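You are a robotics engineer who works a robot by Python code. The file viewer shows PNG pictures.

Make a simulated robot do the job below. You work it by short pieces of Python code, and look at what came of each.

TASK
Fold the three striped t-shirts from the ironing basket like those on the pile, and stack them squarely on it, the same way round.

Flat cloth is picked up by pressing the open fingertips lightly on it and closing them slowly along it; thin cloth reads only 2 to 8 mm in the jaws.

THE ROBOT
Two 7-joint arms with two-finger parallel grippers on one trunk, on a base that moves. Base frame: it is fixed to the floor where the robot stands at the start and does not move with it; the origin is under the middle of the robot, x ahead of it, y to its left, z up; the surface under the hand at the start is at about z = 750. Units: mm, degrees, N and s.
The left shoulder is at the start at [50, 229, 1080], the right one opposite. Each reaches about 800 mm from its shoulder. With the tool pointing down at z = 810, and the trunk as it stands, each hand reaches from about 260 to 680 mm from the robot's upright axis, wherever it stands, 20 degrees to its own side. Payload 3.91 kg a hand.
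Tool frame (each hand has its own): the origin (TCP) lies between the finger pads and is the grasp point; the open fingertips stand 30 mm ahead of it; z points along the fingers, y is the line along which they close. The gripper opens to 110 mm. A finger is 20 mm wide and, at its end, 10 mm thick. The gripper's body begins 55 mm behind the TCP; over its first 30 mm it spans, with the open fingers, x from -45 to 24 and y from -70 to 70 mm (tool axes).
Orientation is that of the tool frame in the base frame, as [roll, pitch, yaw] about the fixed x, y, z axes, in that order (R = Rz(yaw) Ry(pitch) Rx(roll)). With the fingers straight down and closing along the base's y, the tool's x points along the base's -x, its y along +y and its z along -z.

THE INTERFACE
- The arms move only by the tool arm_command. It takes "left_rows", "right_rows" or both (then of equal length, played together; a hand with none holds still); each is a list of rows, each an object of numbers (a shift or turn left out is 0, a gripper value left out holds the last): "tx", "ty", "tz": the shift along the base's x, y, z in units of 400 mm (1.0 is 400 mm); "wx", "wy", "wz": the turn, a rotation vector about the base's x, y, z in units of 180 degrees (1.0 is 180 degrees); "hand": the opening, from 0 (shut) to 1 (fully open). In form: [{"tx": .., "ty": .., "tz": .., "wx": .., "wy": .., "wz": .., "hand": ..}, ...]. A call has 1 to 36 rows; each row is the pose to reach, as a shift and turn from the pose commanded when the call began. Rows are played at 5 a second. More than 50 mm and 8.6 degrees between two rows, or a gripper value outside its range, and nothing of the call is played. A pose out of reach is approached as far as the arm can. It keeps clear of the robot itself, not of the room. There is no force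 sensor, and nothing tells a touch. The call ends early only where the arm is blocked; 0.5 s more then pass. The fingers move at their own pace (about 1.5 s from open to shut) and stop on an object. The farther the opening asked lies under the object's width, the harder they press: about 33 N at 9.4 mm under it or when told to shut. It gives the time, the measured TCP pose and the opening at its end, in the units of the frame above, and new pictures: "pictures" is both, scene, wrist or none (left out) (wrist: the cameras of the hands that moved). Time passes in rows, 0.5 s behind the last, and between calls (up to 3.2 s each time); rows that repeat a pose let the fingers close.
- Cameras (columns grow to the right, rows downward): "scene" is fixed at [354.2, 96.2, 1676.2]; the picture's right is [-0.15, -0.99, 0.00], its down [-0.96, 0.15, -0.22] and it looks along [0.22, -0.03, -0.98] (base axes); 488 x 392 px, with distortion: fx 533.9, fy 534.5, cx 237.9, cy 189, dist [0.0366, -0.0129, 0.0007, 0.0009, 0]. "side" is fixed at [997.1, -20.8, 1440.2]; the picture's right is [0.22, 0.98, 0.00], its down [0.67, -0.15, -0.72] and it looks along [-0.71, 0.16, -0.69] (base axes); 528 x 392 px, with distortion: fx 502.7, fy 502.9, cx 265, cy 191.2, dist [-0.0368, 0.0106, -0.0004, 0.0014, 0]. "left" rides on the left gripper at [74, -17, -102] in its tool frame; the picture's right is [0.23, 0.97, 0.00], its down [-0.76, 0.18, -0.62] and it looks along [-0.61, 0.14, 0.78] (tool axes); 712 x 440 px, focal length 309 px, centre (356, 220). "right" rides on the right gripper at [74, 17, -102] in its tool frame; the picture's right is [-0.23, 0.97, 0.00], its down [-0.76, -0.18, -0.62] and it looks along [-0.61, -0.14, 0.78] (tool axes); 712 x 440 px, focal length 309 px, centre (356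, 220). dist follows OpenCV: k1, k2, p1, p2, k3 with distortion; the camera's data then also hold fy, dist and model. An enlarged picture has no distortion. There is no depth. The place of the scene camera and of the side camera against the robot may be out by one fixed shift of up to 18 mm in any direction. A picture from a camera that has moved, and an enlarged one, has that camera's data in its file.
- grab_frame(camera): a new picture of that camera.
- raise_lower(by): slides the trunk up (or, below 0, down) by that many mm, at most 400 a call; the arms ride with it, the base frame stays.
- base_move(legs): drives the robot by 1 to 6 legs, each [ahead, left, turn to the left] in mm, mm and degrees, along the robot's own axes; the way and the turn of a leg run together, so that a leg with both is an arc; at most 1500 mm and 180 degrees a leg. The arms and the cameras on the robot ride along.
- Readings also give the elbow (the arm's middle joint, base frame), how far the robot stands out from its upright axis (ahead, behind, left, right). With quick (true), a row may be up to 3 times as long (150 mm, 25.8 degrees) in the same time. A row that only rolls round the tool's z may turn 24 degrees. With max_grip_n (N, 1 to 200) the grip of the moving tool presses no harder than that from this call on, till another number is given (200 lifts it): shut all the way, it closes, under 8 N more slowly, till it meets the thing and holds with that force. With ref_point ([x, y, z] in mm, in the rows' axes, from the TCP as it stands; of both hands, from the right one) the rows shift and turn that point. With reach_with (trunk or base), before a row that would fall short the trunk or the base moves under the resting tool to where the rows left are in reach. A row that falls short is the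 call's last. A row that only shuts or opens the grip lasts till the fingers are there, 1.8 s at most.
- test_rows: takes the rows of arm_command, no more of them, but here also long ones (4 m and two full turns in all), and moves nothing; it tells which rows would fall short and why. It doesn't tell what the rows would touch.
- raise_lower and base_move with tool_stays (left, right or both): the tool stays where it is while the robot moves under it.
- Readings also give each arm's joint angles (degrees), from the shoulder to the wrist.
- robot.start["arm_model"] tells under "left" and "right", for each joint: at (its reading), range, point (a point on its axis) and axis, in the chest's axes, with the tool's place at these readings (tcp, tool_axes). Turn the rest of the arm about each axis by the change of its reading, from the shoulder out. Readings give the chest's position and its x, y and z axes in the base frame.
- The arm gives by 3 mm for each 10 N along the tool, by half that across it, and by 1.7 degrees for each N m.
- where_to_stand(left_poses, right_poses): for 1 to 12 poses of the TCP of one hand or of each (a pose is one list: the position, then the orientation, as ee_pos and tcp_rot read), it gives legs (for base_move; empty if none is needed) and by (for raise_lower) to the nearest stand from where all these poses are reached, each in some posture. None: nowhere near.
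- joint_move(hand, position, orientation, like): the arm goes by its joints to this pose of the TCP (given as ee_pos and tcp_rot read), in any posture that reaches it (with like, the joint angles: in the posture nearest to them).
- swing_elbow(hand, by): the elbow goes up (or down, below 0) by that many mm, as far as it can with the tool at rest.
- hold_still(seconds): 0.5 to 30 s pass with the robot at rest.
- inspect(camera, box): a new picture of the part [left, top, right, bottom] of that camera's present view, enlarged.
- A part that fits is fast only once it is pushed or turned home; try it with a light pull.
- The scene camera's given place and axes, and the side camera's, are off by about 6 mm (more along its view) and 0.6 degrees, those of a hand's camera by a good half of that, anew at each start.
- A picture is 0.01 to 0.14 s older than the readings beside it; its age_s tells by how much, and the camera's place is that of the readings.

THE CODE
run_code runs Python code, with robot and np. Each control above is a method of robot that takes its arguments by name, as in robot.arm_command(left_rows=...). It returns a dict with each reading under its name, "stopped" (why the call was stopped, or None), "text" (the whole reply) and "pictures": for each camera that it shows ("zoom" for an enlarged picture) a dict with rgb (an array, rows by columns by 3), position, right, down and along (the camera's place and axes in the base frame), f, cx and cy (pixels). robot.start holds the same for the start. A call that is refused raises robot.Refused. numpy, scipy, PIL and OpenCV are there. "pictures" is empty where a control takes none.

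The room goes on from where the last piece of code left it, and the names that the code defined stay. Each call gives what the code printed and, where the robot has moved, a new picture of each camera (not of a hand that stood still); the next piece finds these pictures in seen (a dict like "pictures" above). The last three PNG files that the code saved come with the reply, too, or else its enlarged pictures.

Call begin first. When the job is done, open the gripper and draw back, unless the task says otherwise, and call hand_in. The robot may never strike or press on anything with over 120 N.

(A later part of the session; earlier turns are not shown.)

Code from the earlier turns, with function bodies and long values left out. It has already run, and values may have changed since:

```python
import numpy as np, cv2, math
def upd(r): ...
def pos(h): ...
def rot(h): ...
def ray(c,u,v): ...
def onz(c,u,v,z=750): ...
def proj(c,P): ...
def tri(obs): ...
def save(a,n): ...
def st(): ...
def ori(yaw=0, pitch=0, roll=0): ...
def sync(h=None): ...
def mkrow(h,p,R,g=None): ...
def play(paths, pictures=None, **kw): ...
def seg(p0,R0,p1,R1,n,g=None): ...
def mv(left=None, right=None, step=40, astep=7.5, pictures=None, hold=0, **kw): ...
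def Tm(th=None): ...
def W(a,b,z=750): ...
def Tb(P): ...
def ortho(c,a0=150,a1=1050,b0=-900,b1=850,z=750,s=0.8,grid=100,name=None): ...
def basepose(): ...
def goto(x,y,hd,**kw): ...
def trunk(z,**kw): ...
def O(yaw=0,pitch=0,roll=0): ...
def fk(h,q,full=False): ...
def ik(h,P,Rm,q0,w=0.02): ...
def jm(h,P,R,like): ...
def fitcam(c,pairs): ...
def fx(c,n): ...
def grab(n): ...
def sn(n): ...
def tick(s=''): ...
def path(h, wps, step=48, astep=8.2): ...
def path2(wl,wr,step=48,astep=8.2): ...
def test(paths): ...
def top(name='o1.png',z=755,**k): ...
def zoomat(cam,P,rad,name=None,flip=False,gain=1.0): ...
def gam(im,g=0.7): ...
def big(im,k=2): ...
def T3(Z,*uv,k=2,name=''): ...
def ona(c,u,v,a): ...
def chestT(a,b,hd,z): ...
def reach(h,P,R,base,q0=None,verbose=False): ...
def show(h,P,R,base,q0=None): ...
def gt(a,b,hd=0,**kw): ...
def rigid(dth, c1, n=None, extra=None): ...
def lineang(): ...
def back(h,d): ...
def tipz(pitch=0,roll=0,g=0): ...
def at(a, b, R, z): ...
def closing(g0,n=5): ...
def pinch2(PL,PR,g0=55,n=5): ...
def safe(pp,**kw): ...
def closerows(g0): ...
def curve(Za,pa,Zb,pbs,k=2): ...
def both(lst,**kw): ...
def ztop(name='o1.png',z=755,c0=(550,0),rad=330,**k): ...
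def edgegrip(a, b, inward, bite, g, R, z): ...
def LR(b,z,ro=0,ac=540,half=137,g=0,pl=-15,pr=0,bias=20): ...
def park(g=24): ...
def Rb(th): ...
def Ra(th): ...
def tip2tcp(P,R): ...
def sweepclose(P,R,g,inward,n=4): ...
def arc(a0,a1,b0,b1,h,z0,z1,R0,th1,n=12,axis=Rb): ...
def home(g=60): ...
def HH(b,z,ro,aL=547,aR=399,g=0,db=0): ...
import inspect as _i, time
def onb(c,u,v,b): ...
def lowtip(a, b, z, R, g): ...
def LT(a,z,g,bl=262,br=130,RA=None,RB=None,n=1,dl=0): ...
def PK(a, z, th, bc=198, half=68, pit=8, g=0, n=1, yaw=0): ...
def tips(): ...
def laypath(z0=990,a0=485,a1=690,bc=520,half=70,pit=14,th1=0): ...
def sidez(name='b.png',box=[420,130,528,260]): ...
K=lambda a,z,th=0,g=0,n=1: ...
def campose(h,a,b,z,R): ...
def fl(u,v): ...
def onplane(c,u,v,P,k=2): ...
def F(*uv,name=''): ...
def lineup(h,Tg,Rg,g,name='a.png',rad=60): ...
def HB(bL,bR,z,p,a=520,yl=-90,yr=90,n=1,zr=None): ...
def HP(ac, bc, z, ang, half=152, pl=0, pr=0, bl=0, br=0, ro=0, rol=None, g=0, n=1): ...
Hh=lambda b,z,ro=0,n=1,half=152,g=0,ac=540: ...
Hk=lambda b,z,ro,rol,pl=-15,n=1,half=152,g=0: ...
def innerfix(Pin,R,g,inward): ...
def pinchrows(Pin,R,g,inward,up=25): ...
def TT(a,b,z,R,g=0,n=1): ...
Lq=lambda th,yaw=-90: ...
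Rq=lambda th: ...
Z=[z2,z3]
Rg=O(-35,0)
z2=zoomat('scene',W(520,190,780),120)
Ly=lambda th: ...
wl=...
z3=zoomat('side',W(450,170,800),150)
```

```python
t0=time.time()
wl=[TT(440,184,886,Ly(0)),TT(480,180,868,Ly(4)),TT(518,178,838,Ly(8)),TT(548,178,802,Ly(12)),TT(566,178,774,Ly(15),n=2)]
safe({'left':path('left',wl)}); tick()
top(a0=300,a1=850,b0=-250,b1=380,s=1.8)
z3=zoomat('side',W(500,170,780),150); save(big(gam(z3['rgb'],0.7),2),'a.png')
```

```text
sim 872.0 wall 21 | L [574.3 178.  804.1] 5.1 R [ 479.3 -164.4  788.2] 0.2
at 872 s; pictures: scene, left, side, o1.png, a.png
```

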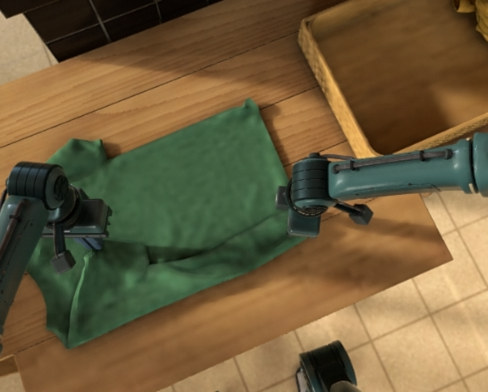

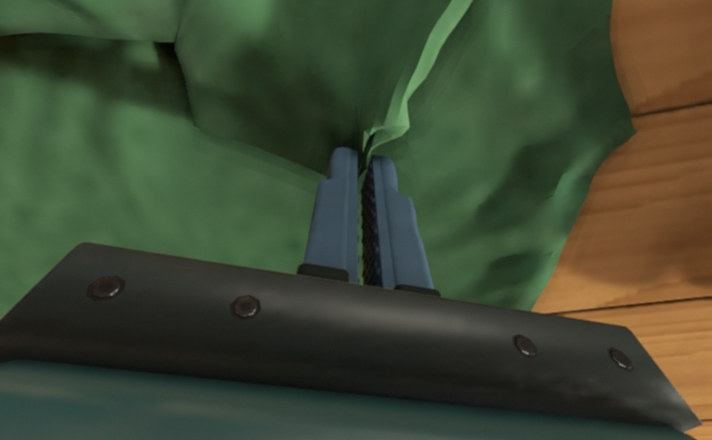

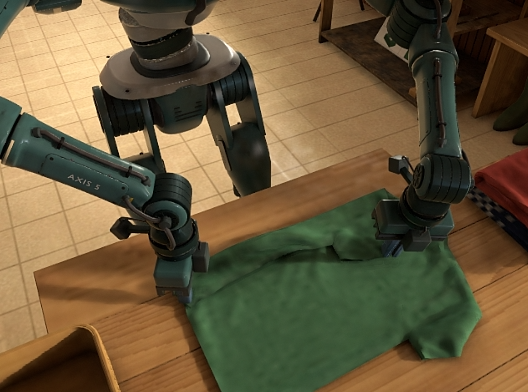

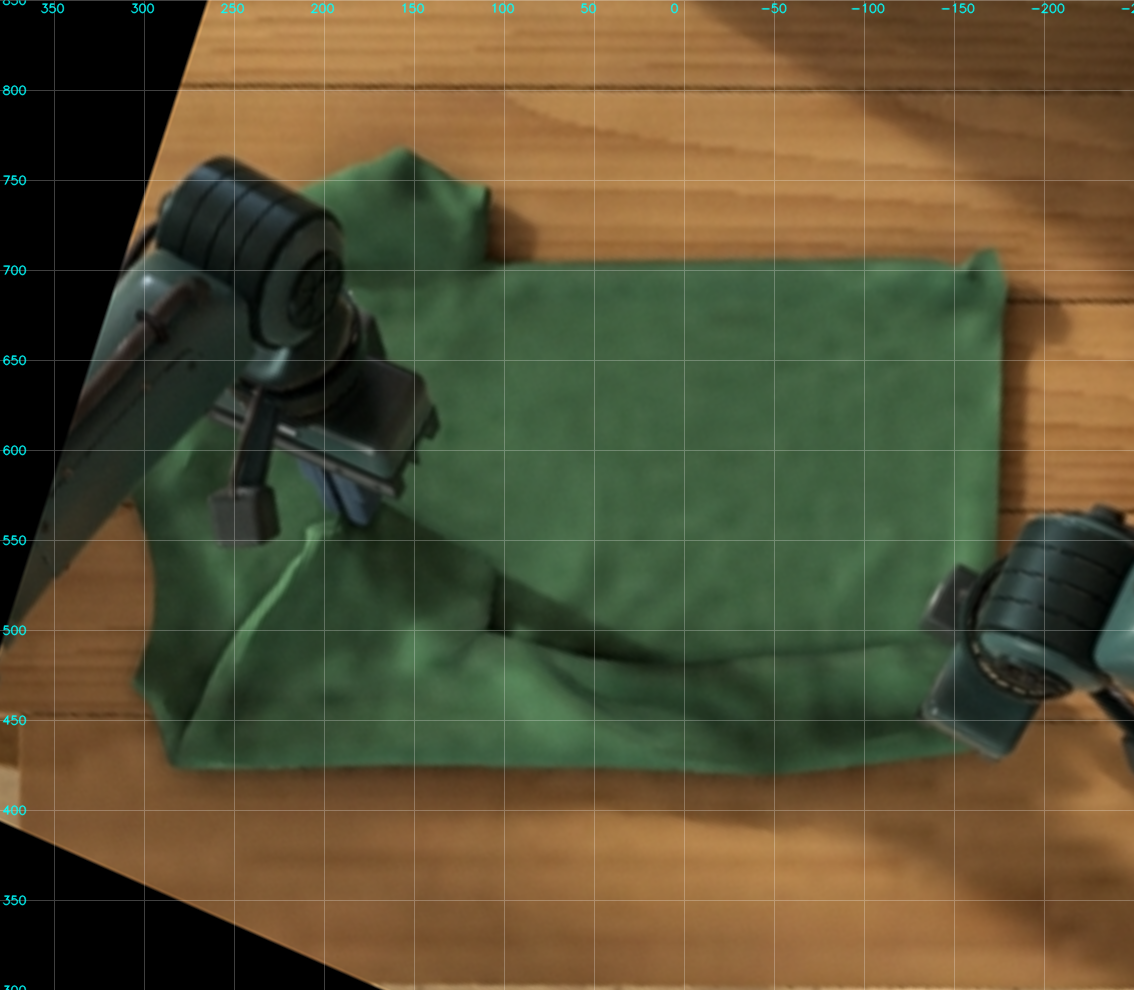

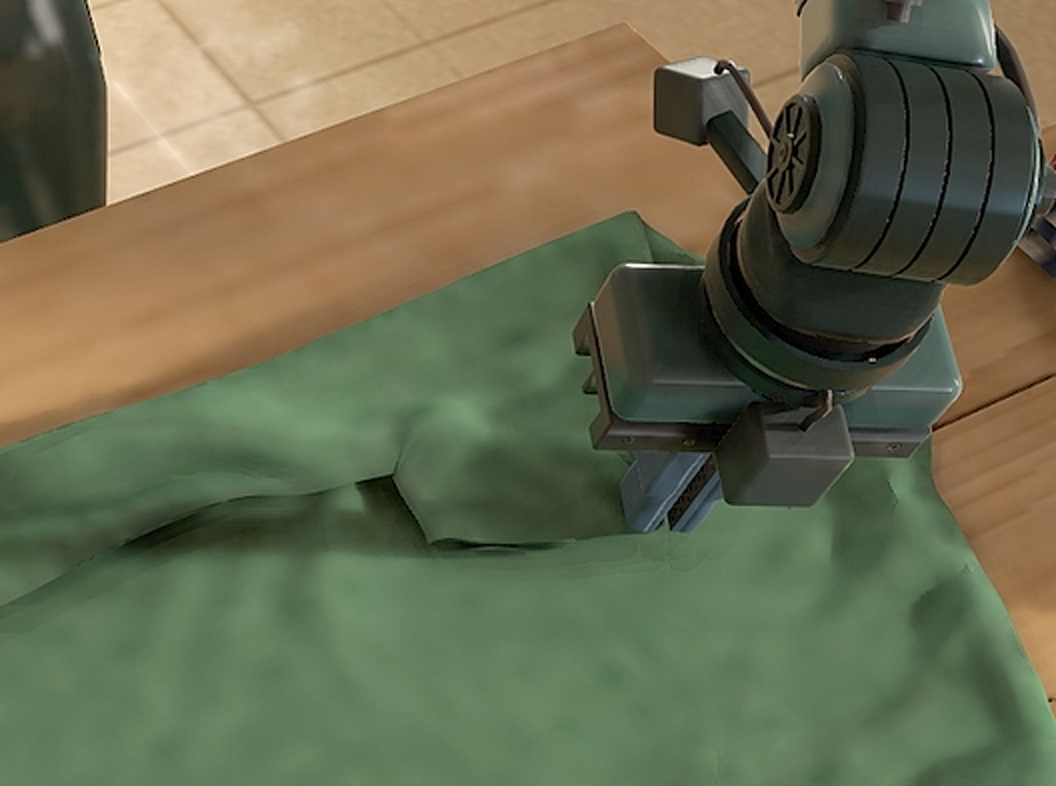

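```python
t0=time.time()
wl=[TT(564,184,790,Ly(15)),TT(566,192,786,Ly(15)),TT(569,191,770,Ly(15),n=2)]
safe({'left':path('left',wl)})
wl=[TT(569,191,770,Ly(15),14),TT(570,191,773,Ly(15),26),TT(574,193,795,Ly(12),30),TT(570,215,850,Ly(5),30),TT(500,330,960,O(-50,0),40),TT(420,420,1020,O(-50,0),40)]
wr=[TT(478,-165,760,O(60,0),0),TT(478,-165,770,O(60,0),0),TT(478,-165,795,O(60,0),0),TT(470,-180,850,O(60,0),10),TT(440,-260,950,O(50,0),40),TT(380,-350,1020,O(30,0),40)]
safe(path2(wl,wr)); tick()
top(a0=300,a1=850,b0=-250,b1=380,s=1.8)
z3=zoomat('side',W(520,70,770),250); save(big(gam(z3['rgb'],0.7),2),'a.png')
```

```text
sim 876.3 wall 31 | L [ 422.6  418.3 1051.6] 40.6 R [ 378.8 -353.4 1048.8] 39.8
at 876 s; pictures: scene, right, left, side, o1.png, a.png
```

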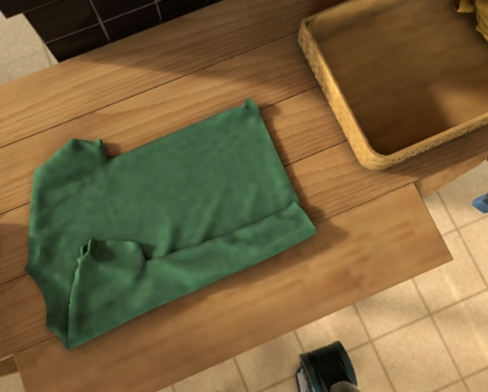

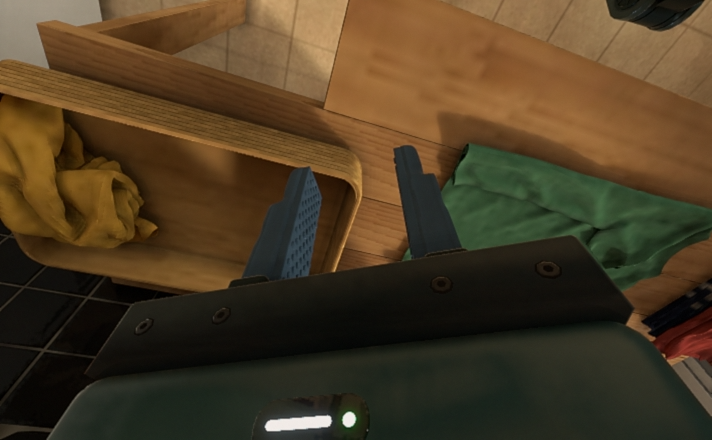

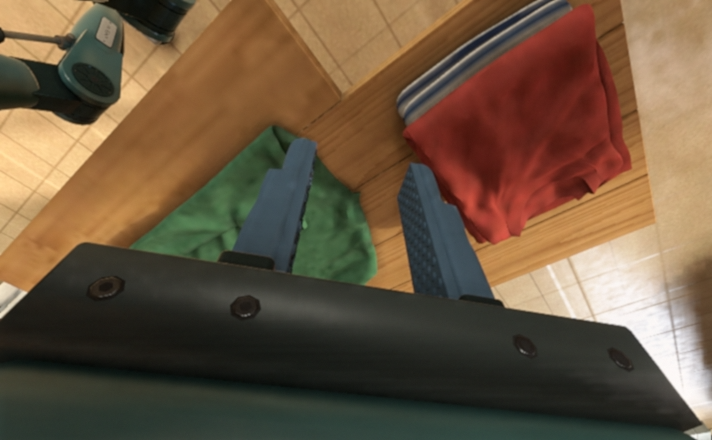

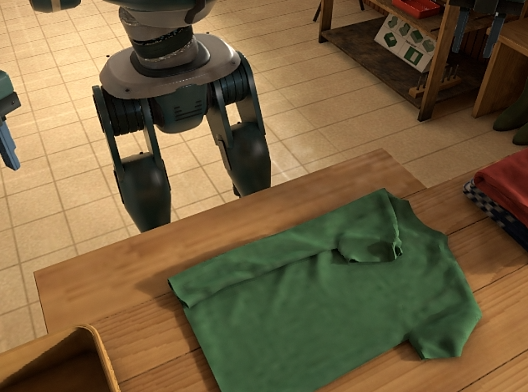

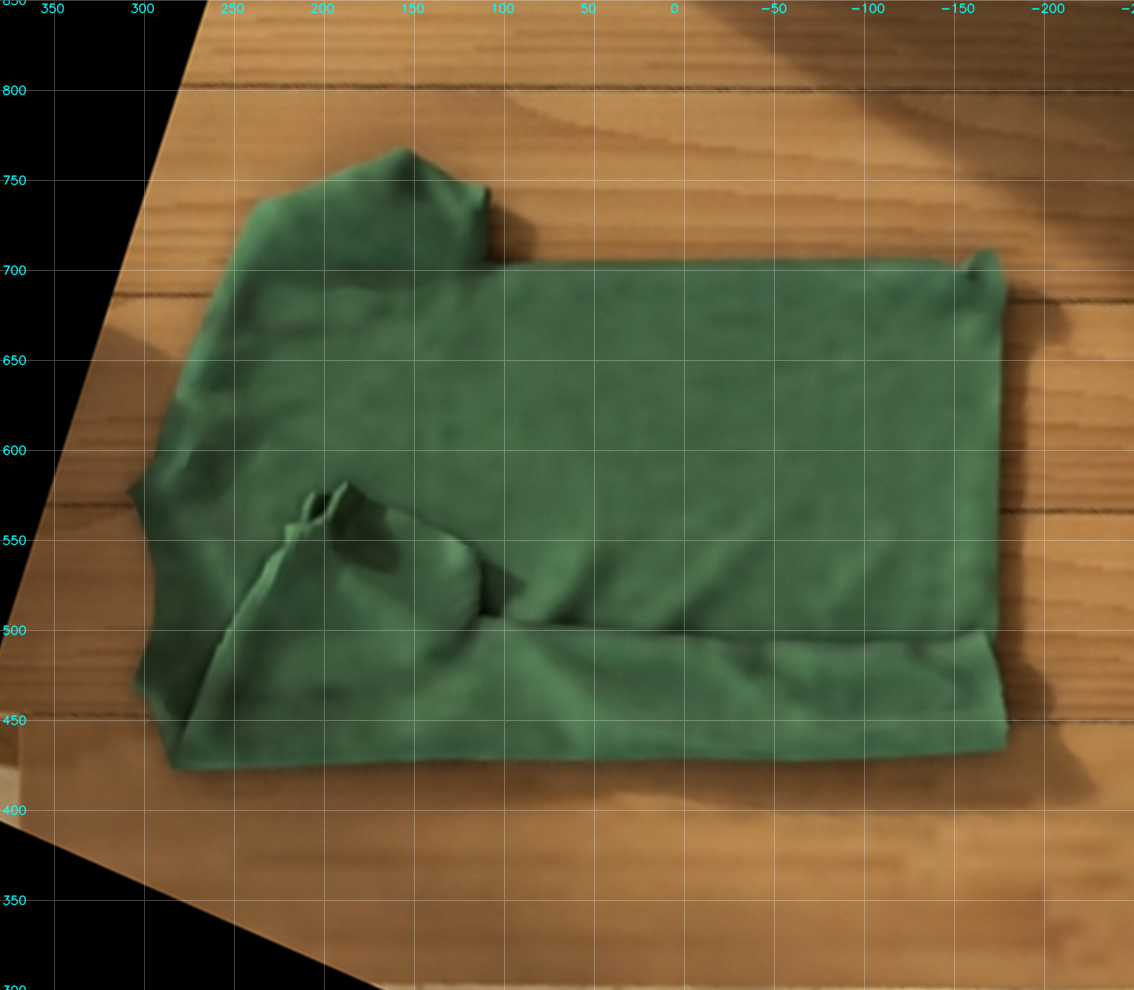

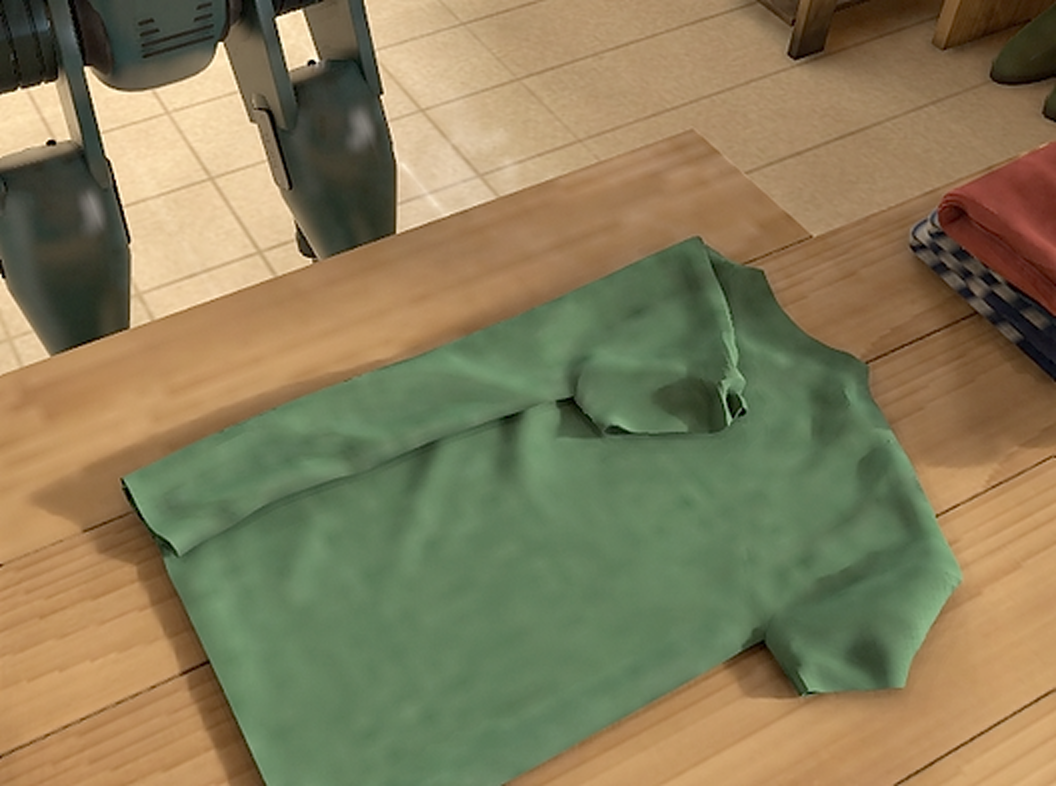

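```python
t0=time.time()
A=O(-10,0); B=O(10,0)
def PP(aL,aR,z,g=110,n=1,bL=195,bR=-95): return (TT(aL,bL,z,A,g,n),TT(aR,bR,z,B,g,n))
pp=both([PP(470,468,880),PP(470,468,790),PP(470,468,755,n=3),PP(434,429,755,n=3),PP(399,391,755,n=3),PP(399,391,755),PP(399,391,800),PP(420,420,900,40)])
safe(pp); tick()
pp=both([(TT(420,420,1020,O(-50,0),40),TT(380,-350,1020,O(30,0),40))]); safe(pp)
top(a0=280,a1=800,b0=-250,b1=380,s=1.8)
z3=zoomat('side',W(680,170,760),90); save(big(gam(z3['rgb'],0.7),2),'a.png')
z2=zoomat('scene',W(680,170,760),90); save(big(gam(z2['rgb'],0.7),2),'b.png')
```

```text
sim 881.5 wall 33 | L [419.4 193.7 931.4] 40.4 R [416.3 -94.5 927.9] 39.8
at 884 s; pictures: scene, right, side, o1.png, a.png, b.png
```

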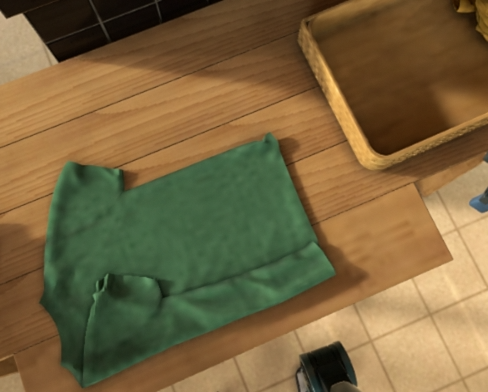

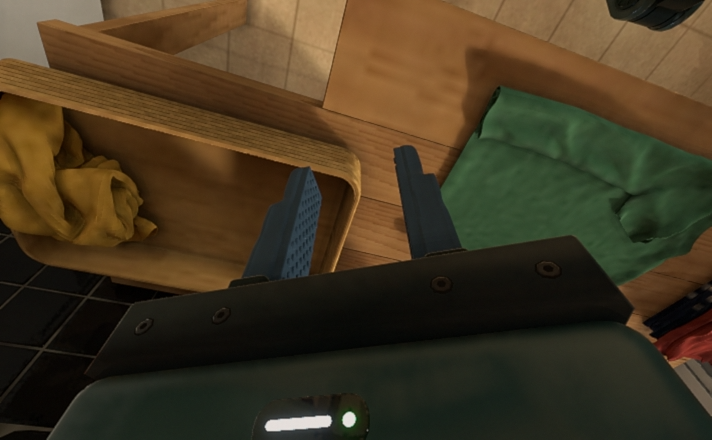

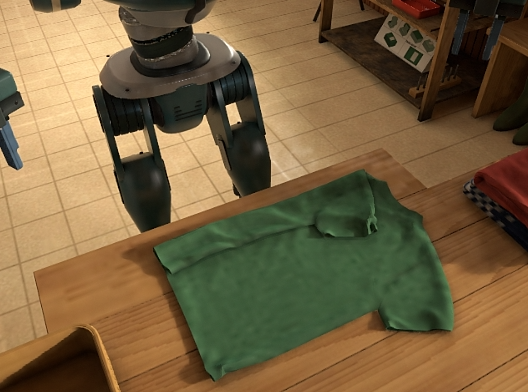

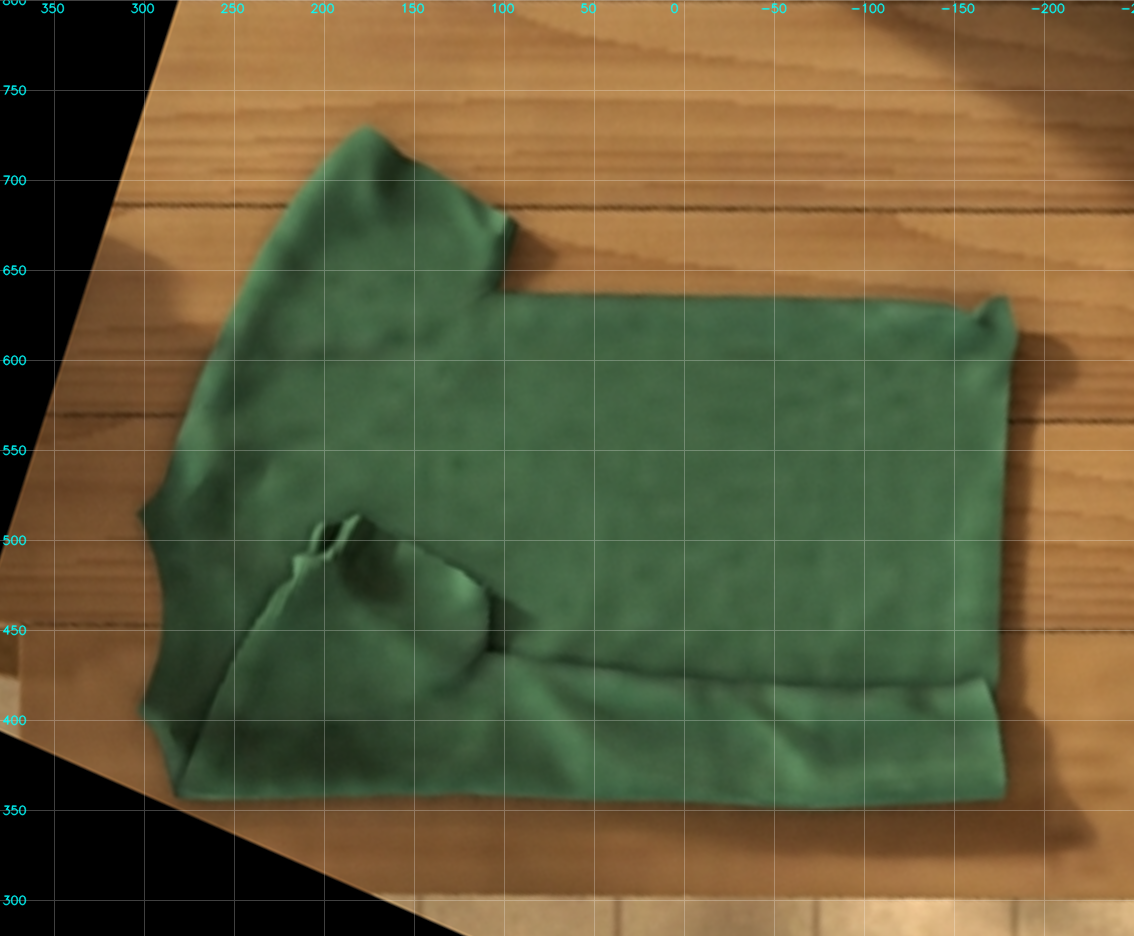

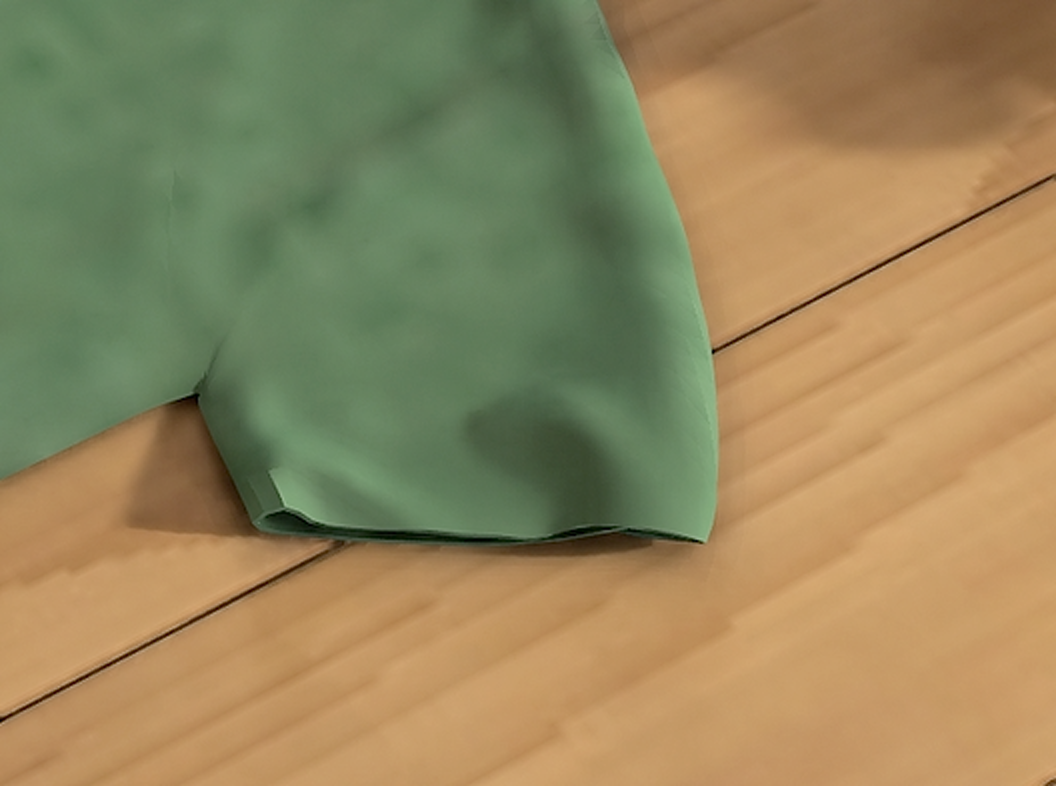

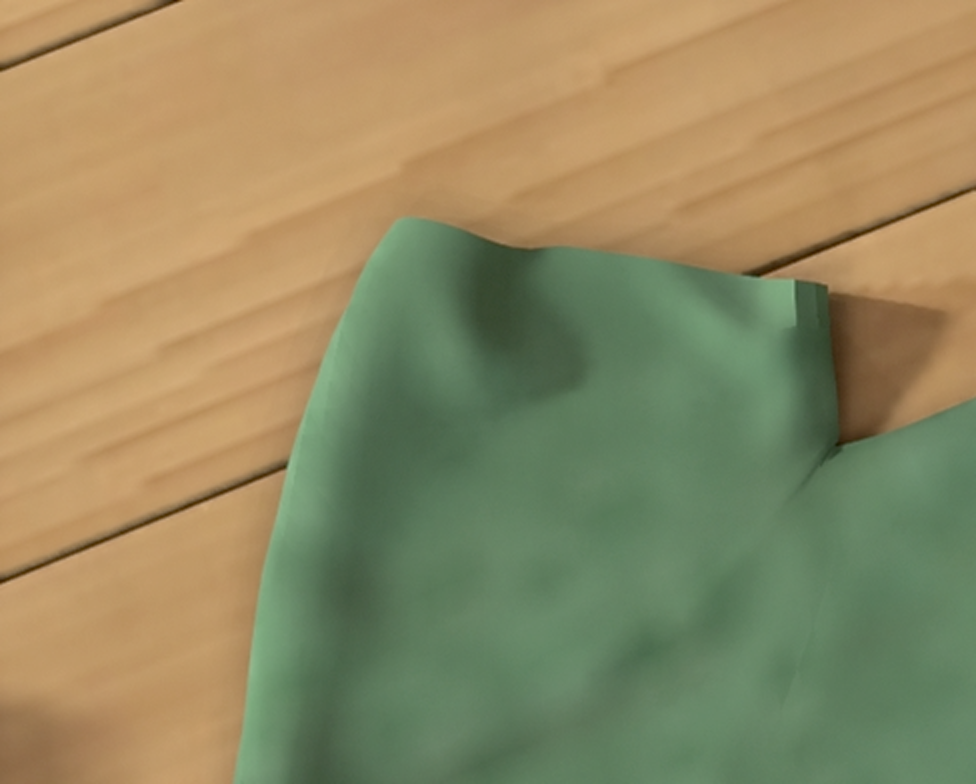

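```python
t0=time.time()
gt(76,10,0); trunk(1120)
RLs=Rb(-16)*O(-90,0); RRs=Rb(-4)*O(90,0)
PinL=W(701,172,752.5); PinR=W(607,-158,752.5)
def pinz(Pin,R,g,inward):
    # raise the pinch so that the lower of the two tips just clears the table
    return Pin
print(Tb(innerfix(PinL,RLs,36,180)),Tb(innerfix(PinR,RRs,40,180)))
pp=both([((innerfix(PinL,RLs,36,180)+[0,0,60],RLs,36),(innerfix(PinR,RRs,40,180)+[0,0,60],RRs,40))]); test(pp)
```

```text
base [70.6 27.  14.7] table [75.2  7.8]
[710.  172.  786.3] [ 624.9 -158.   783.8]
every row is in reach
at 886 s; pictures: scene, right, left, side
```

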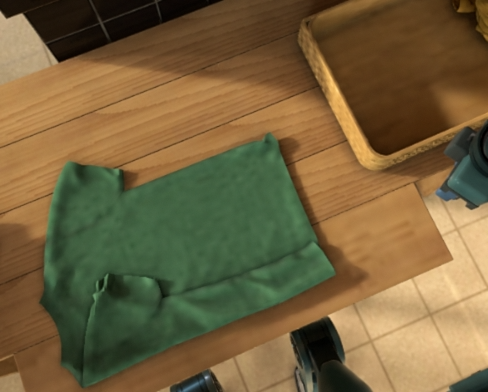

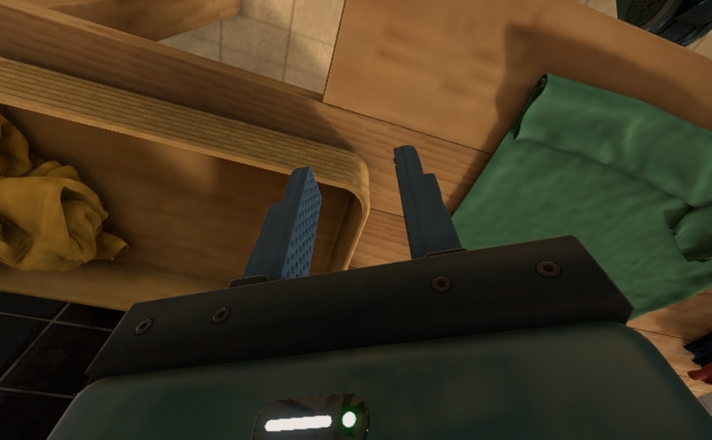

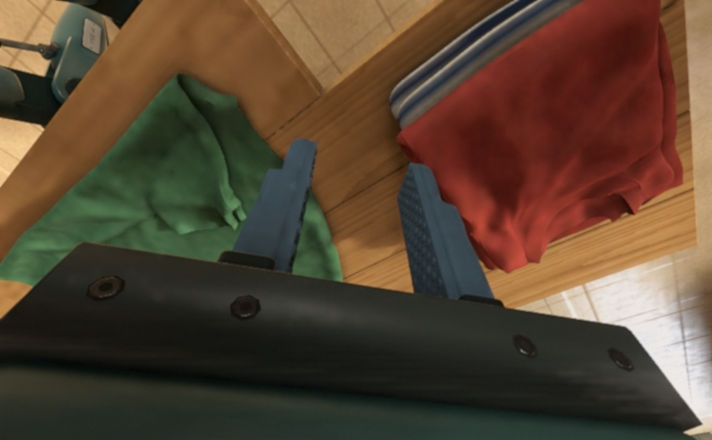

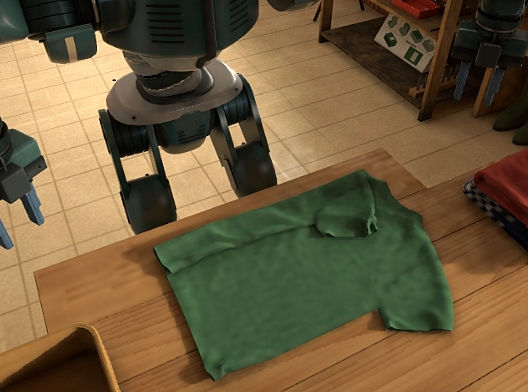

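```python
t0=time.time()
RLs=Rb(-2)*O(-90,0); RRs=Rb(0)*O(90,0)
PinL=W(702,172,751.5); PinR=W(607,-158,751.8)
wl=[(innerfix(PinL,RLs,34,180)+[0,0,70],RLs,34)]+pinchrows(PinL,RLs,34,180)
wr=[(innerfix(PinR,RRs,40,180)+[0,0,70],RRs,40)]+pinchrows(PinR,RRs,40,180)
pp=path2([(W(560,260,950),O(-75,0),34)]+wl[:1],[(W(520,-200,950),O(70,0),40)]+wr[:1]); safe(pp)
pp=path2(wl[1:],wr[1:]); safe(pp); tick()
cl=grab('left'); cr=grab('right'); save(np.vstack([gam(cl['rgb']),gam(cr['rgb'])]),'a.png')
```

```text
sim 891.8 wall 23 | L [702.5 172.3 782.3] 2.1 R [ 609.1 -158.5  782.9] 2.7
at 892 s; pictures: scene, right, left, side, a.png
```

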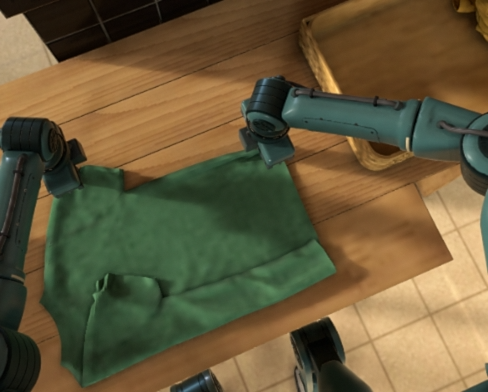

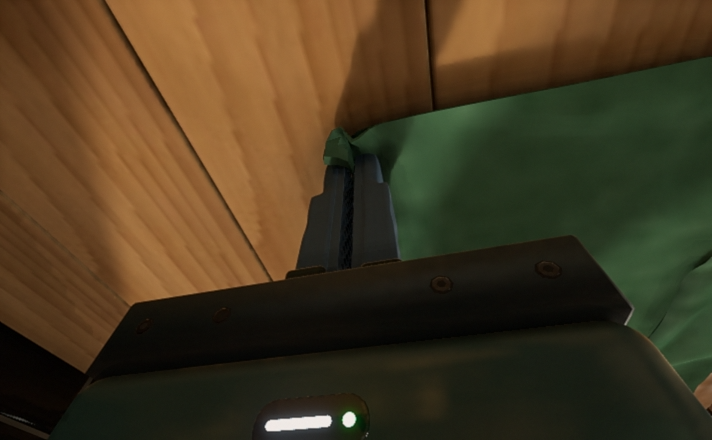

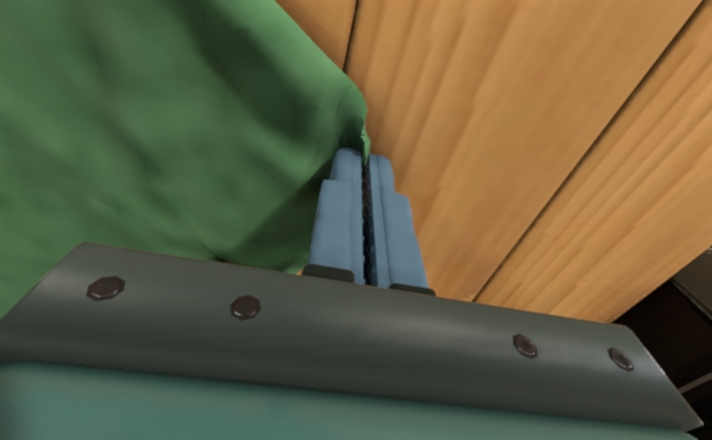

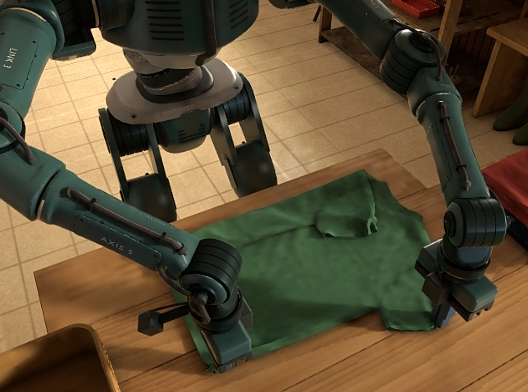

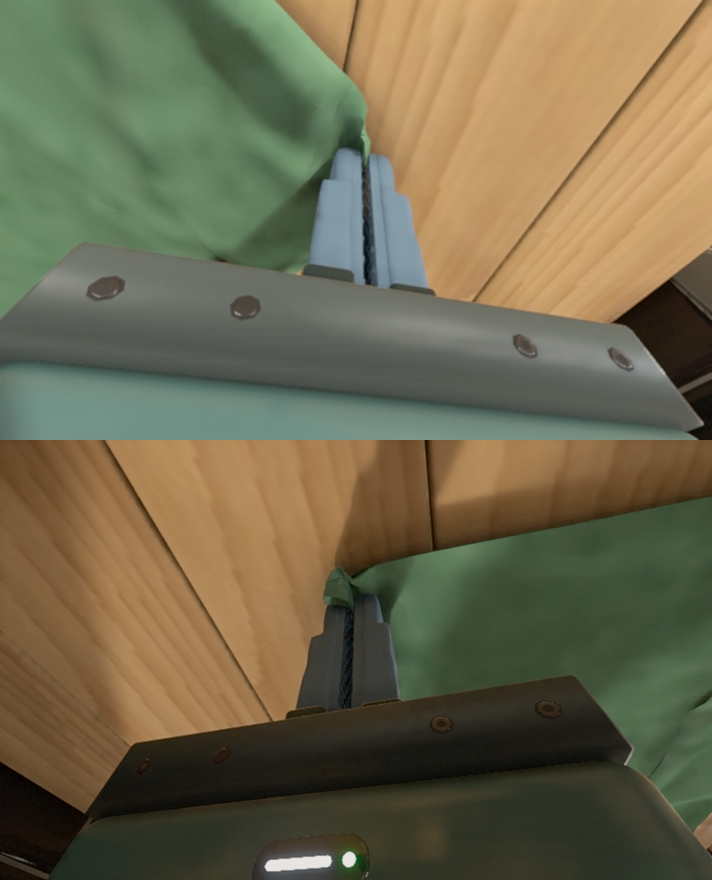

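```python
t0=time.time()
wl=[TT(700,172,775,Lq(-2)),TT(680,173,818,Lq(-4)),TT(645,174,853,Lq(-8)),TT(600,174,874,Lq(-12)),TT(558,174,878,Lq(-15)),TT(515,174,864,Lq(-18)),TT(478,174,838,Lq(-22)),TT(455,174,808,Lq(-25)),TT(446,174,784,Lq(-25),n=2)]
wr=[TT(608,-158,760,Rq(0)),TT(601,-159,774,Rq(-4)),TT(590,-160,785,Rq(-8)),TT(574,-160,792,Rq(-12)),TT(558,-160,794,Rq(-16)),TT(545,-160,791,Rq(-22)),TT(533,-160,785,Rq(-28)),TT(526,-160,777,Rq(-33)),TT(523,-160,770,Rq(-35))]
safe(path2(wl,wr)); tick(); print(tips())
top(a0=280,a1=800,b0=-250,b1=380,s=1.8)
z3=zoomat('side',W(480,60,780),250); save(big(gam(z3['rgb'],0.7),2),'a.png')
```

```text
sim 894.6 wall 32 | L [433.6 172.5 811.1] 2.1 R [ 505.1 -161.5  794.9] 2.8
(array([446.3, 172.7, 783.9]), array([ 522.1, -161.6,  770.2]))
at 896 s; pictures: scene, right, left, side, o1.png, a.png
```

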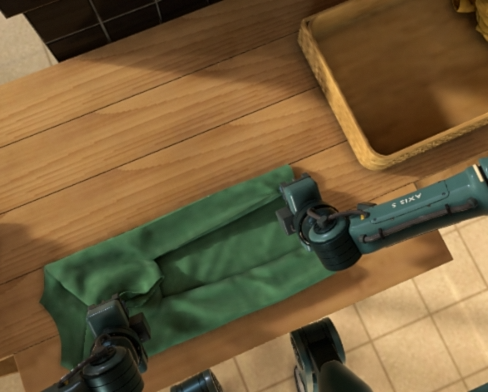

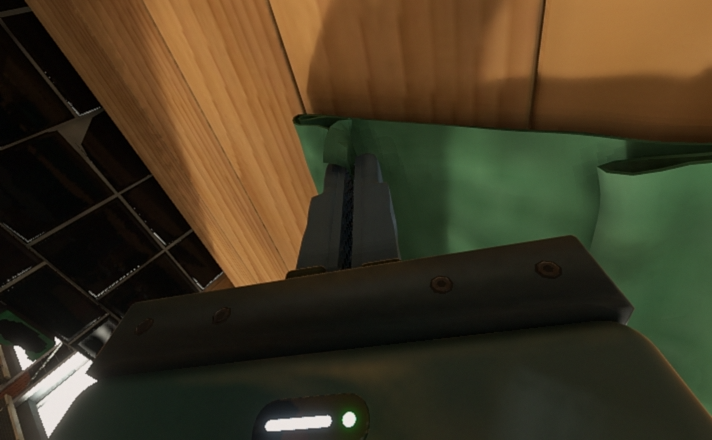

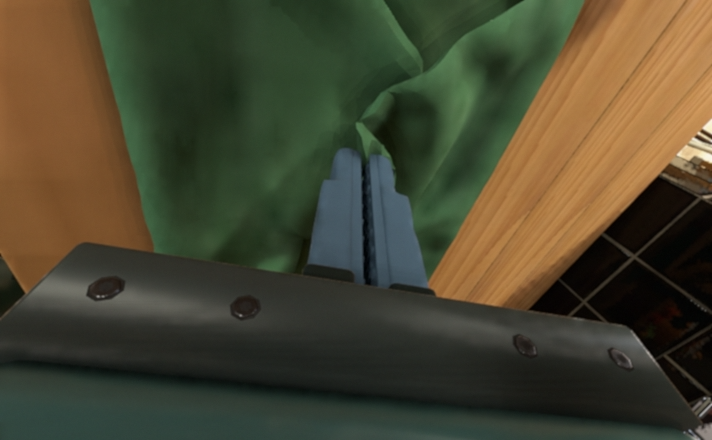

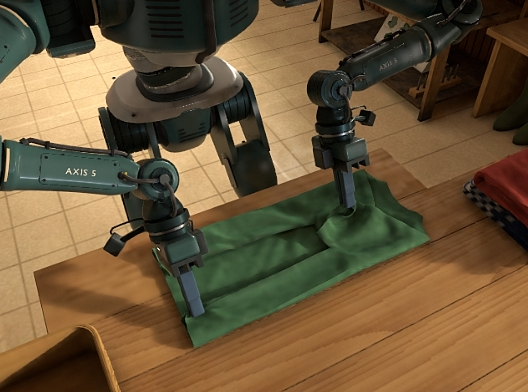

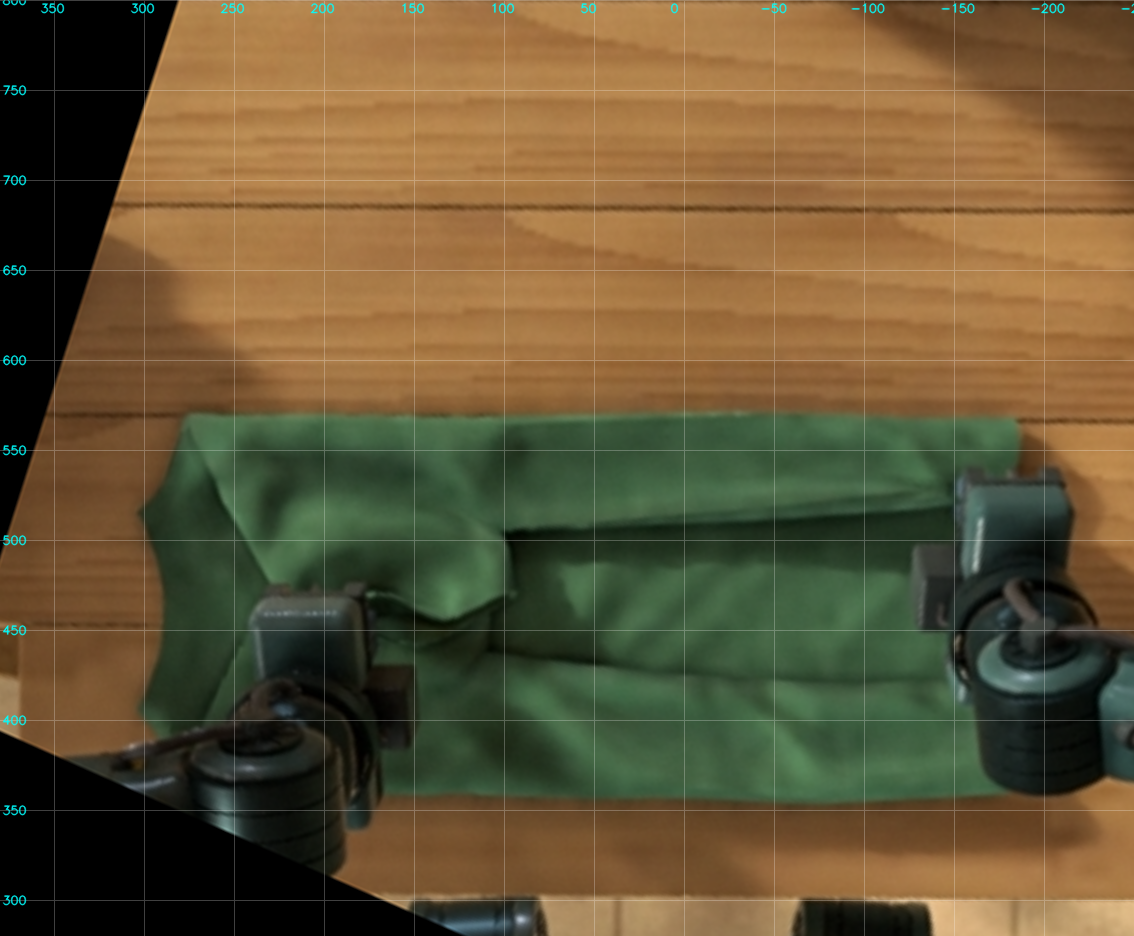

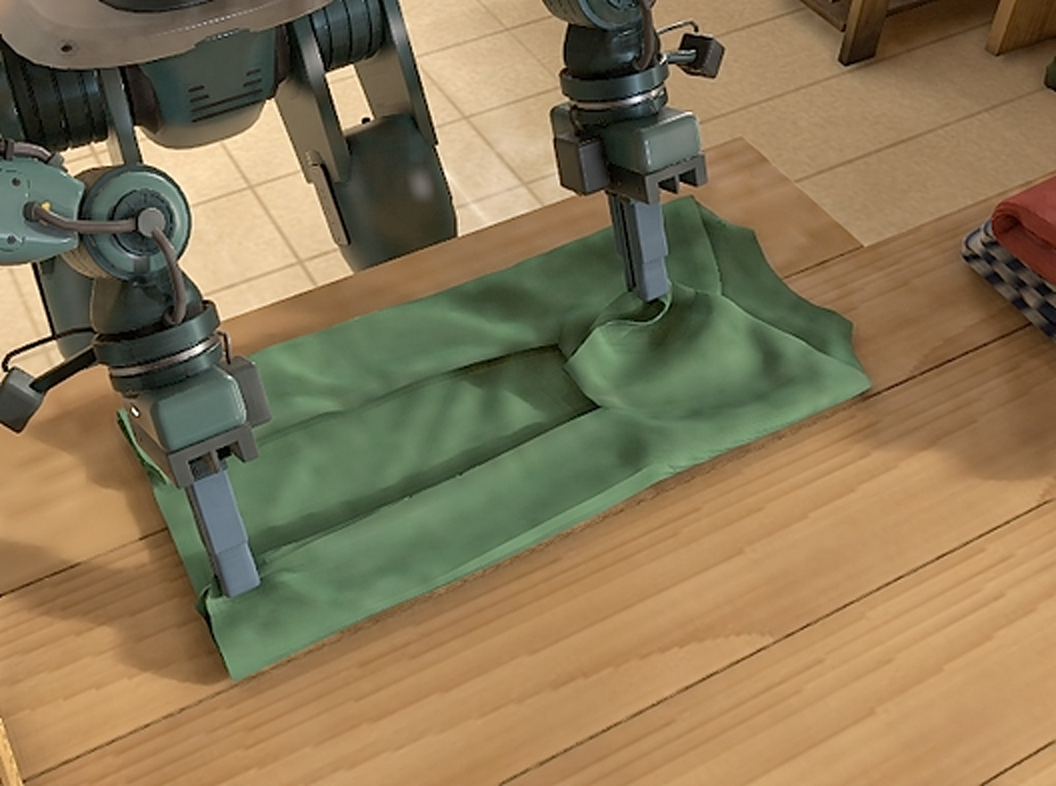

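```python
t0=time.time()
wl=[TT(440,174,795,Lq(-25)),TT(428,174,793,Lq(-25)),TT(423,174,782,Lq(-25),n=2),TT(422,174,782,Lq(-25),14),TT(416,174,785,Lq(-25),22),TT(402,174,800,Lq(-22),24),TT(400,190,845,Lq(-10),30),TT(420,330,960,O(-65,0),40),TT(420,420,1020,O(-50,0),40)]
wr=[TT(517,-160,776,Rq(-35)),TT(508,-160,775,Rq(-35)),TT(504,-160,768,Rq(-35)),TT(503,-160,769,Rq(-35),14),TT(497,-160,772,Rq(-35),22),TT(482,-160,786,Rq(-32),24),TT(470,-170,830,Rq(-20),30),TT(440,-260,950,O(60,0),40),TT(400,-350,1020,O(30,0),40)]
safe(path2(wl,wr)); tick()
top(a0=280,a1=800,b0=-250,b1=380,s=1.8)
z3=zoomat('side',W(460,60,770),250); save(big(gam(z3['rgb'],0.7),2),'a.png')
```

```text
sim 900.0 wall 25 | L [ 418.7  422.8 1049.6] 40.5 R [ 395.4 -348.7 1050.8] 40.2
at 900 s; pictures: scene, right, left, side, o1.png, a.png
```

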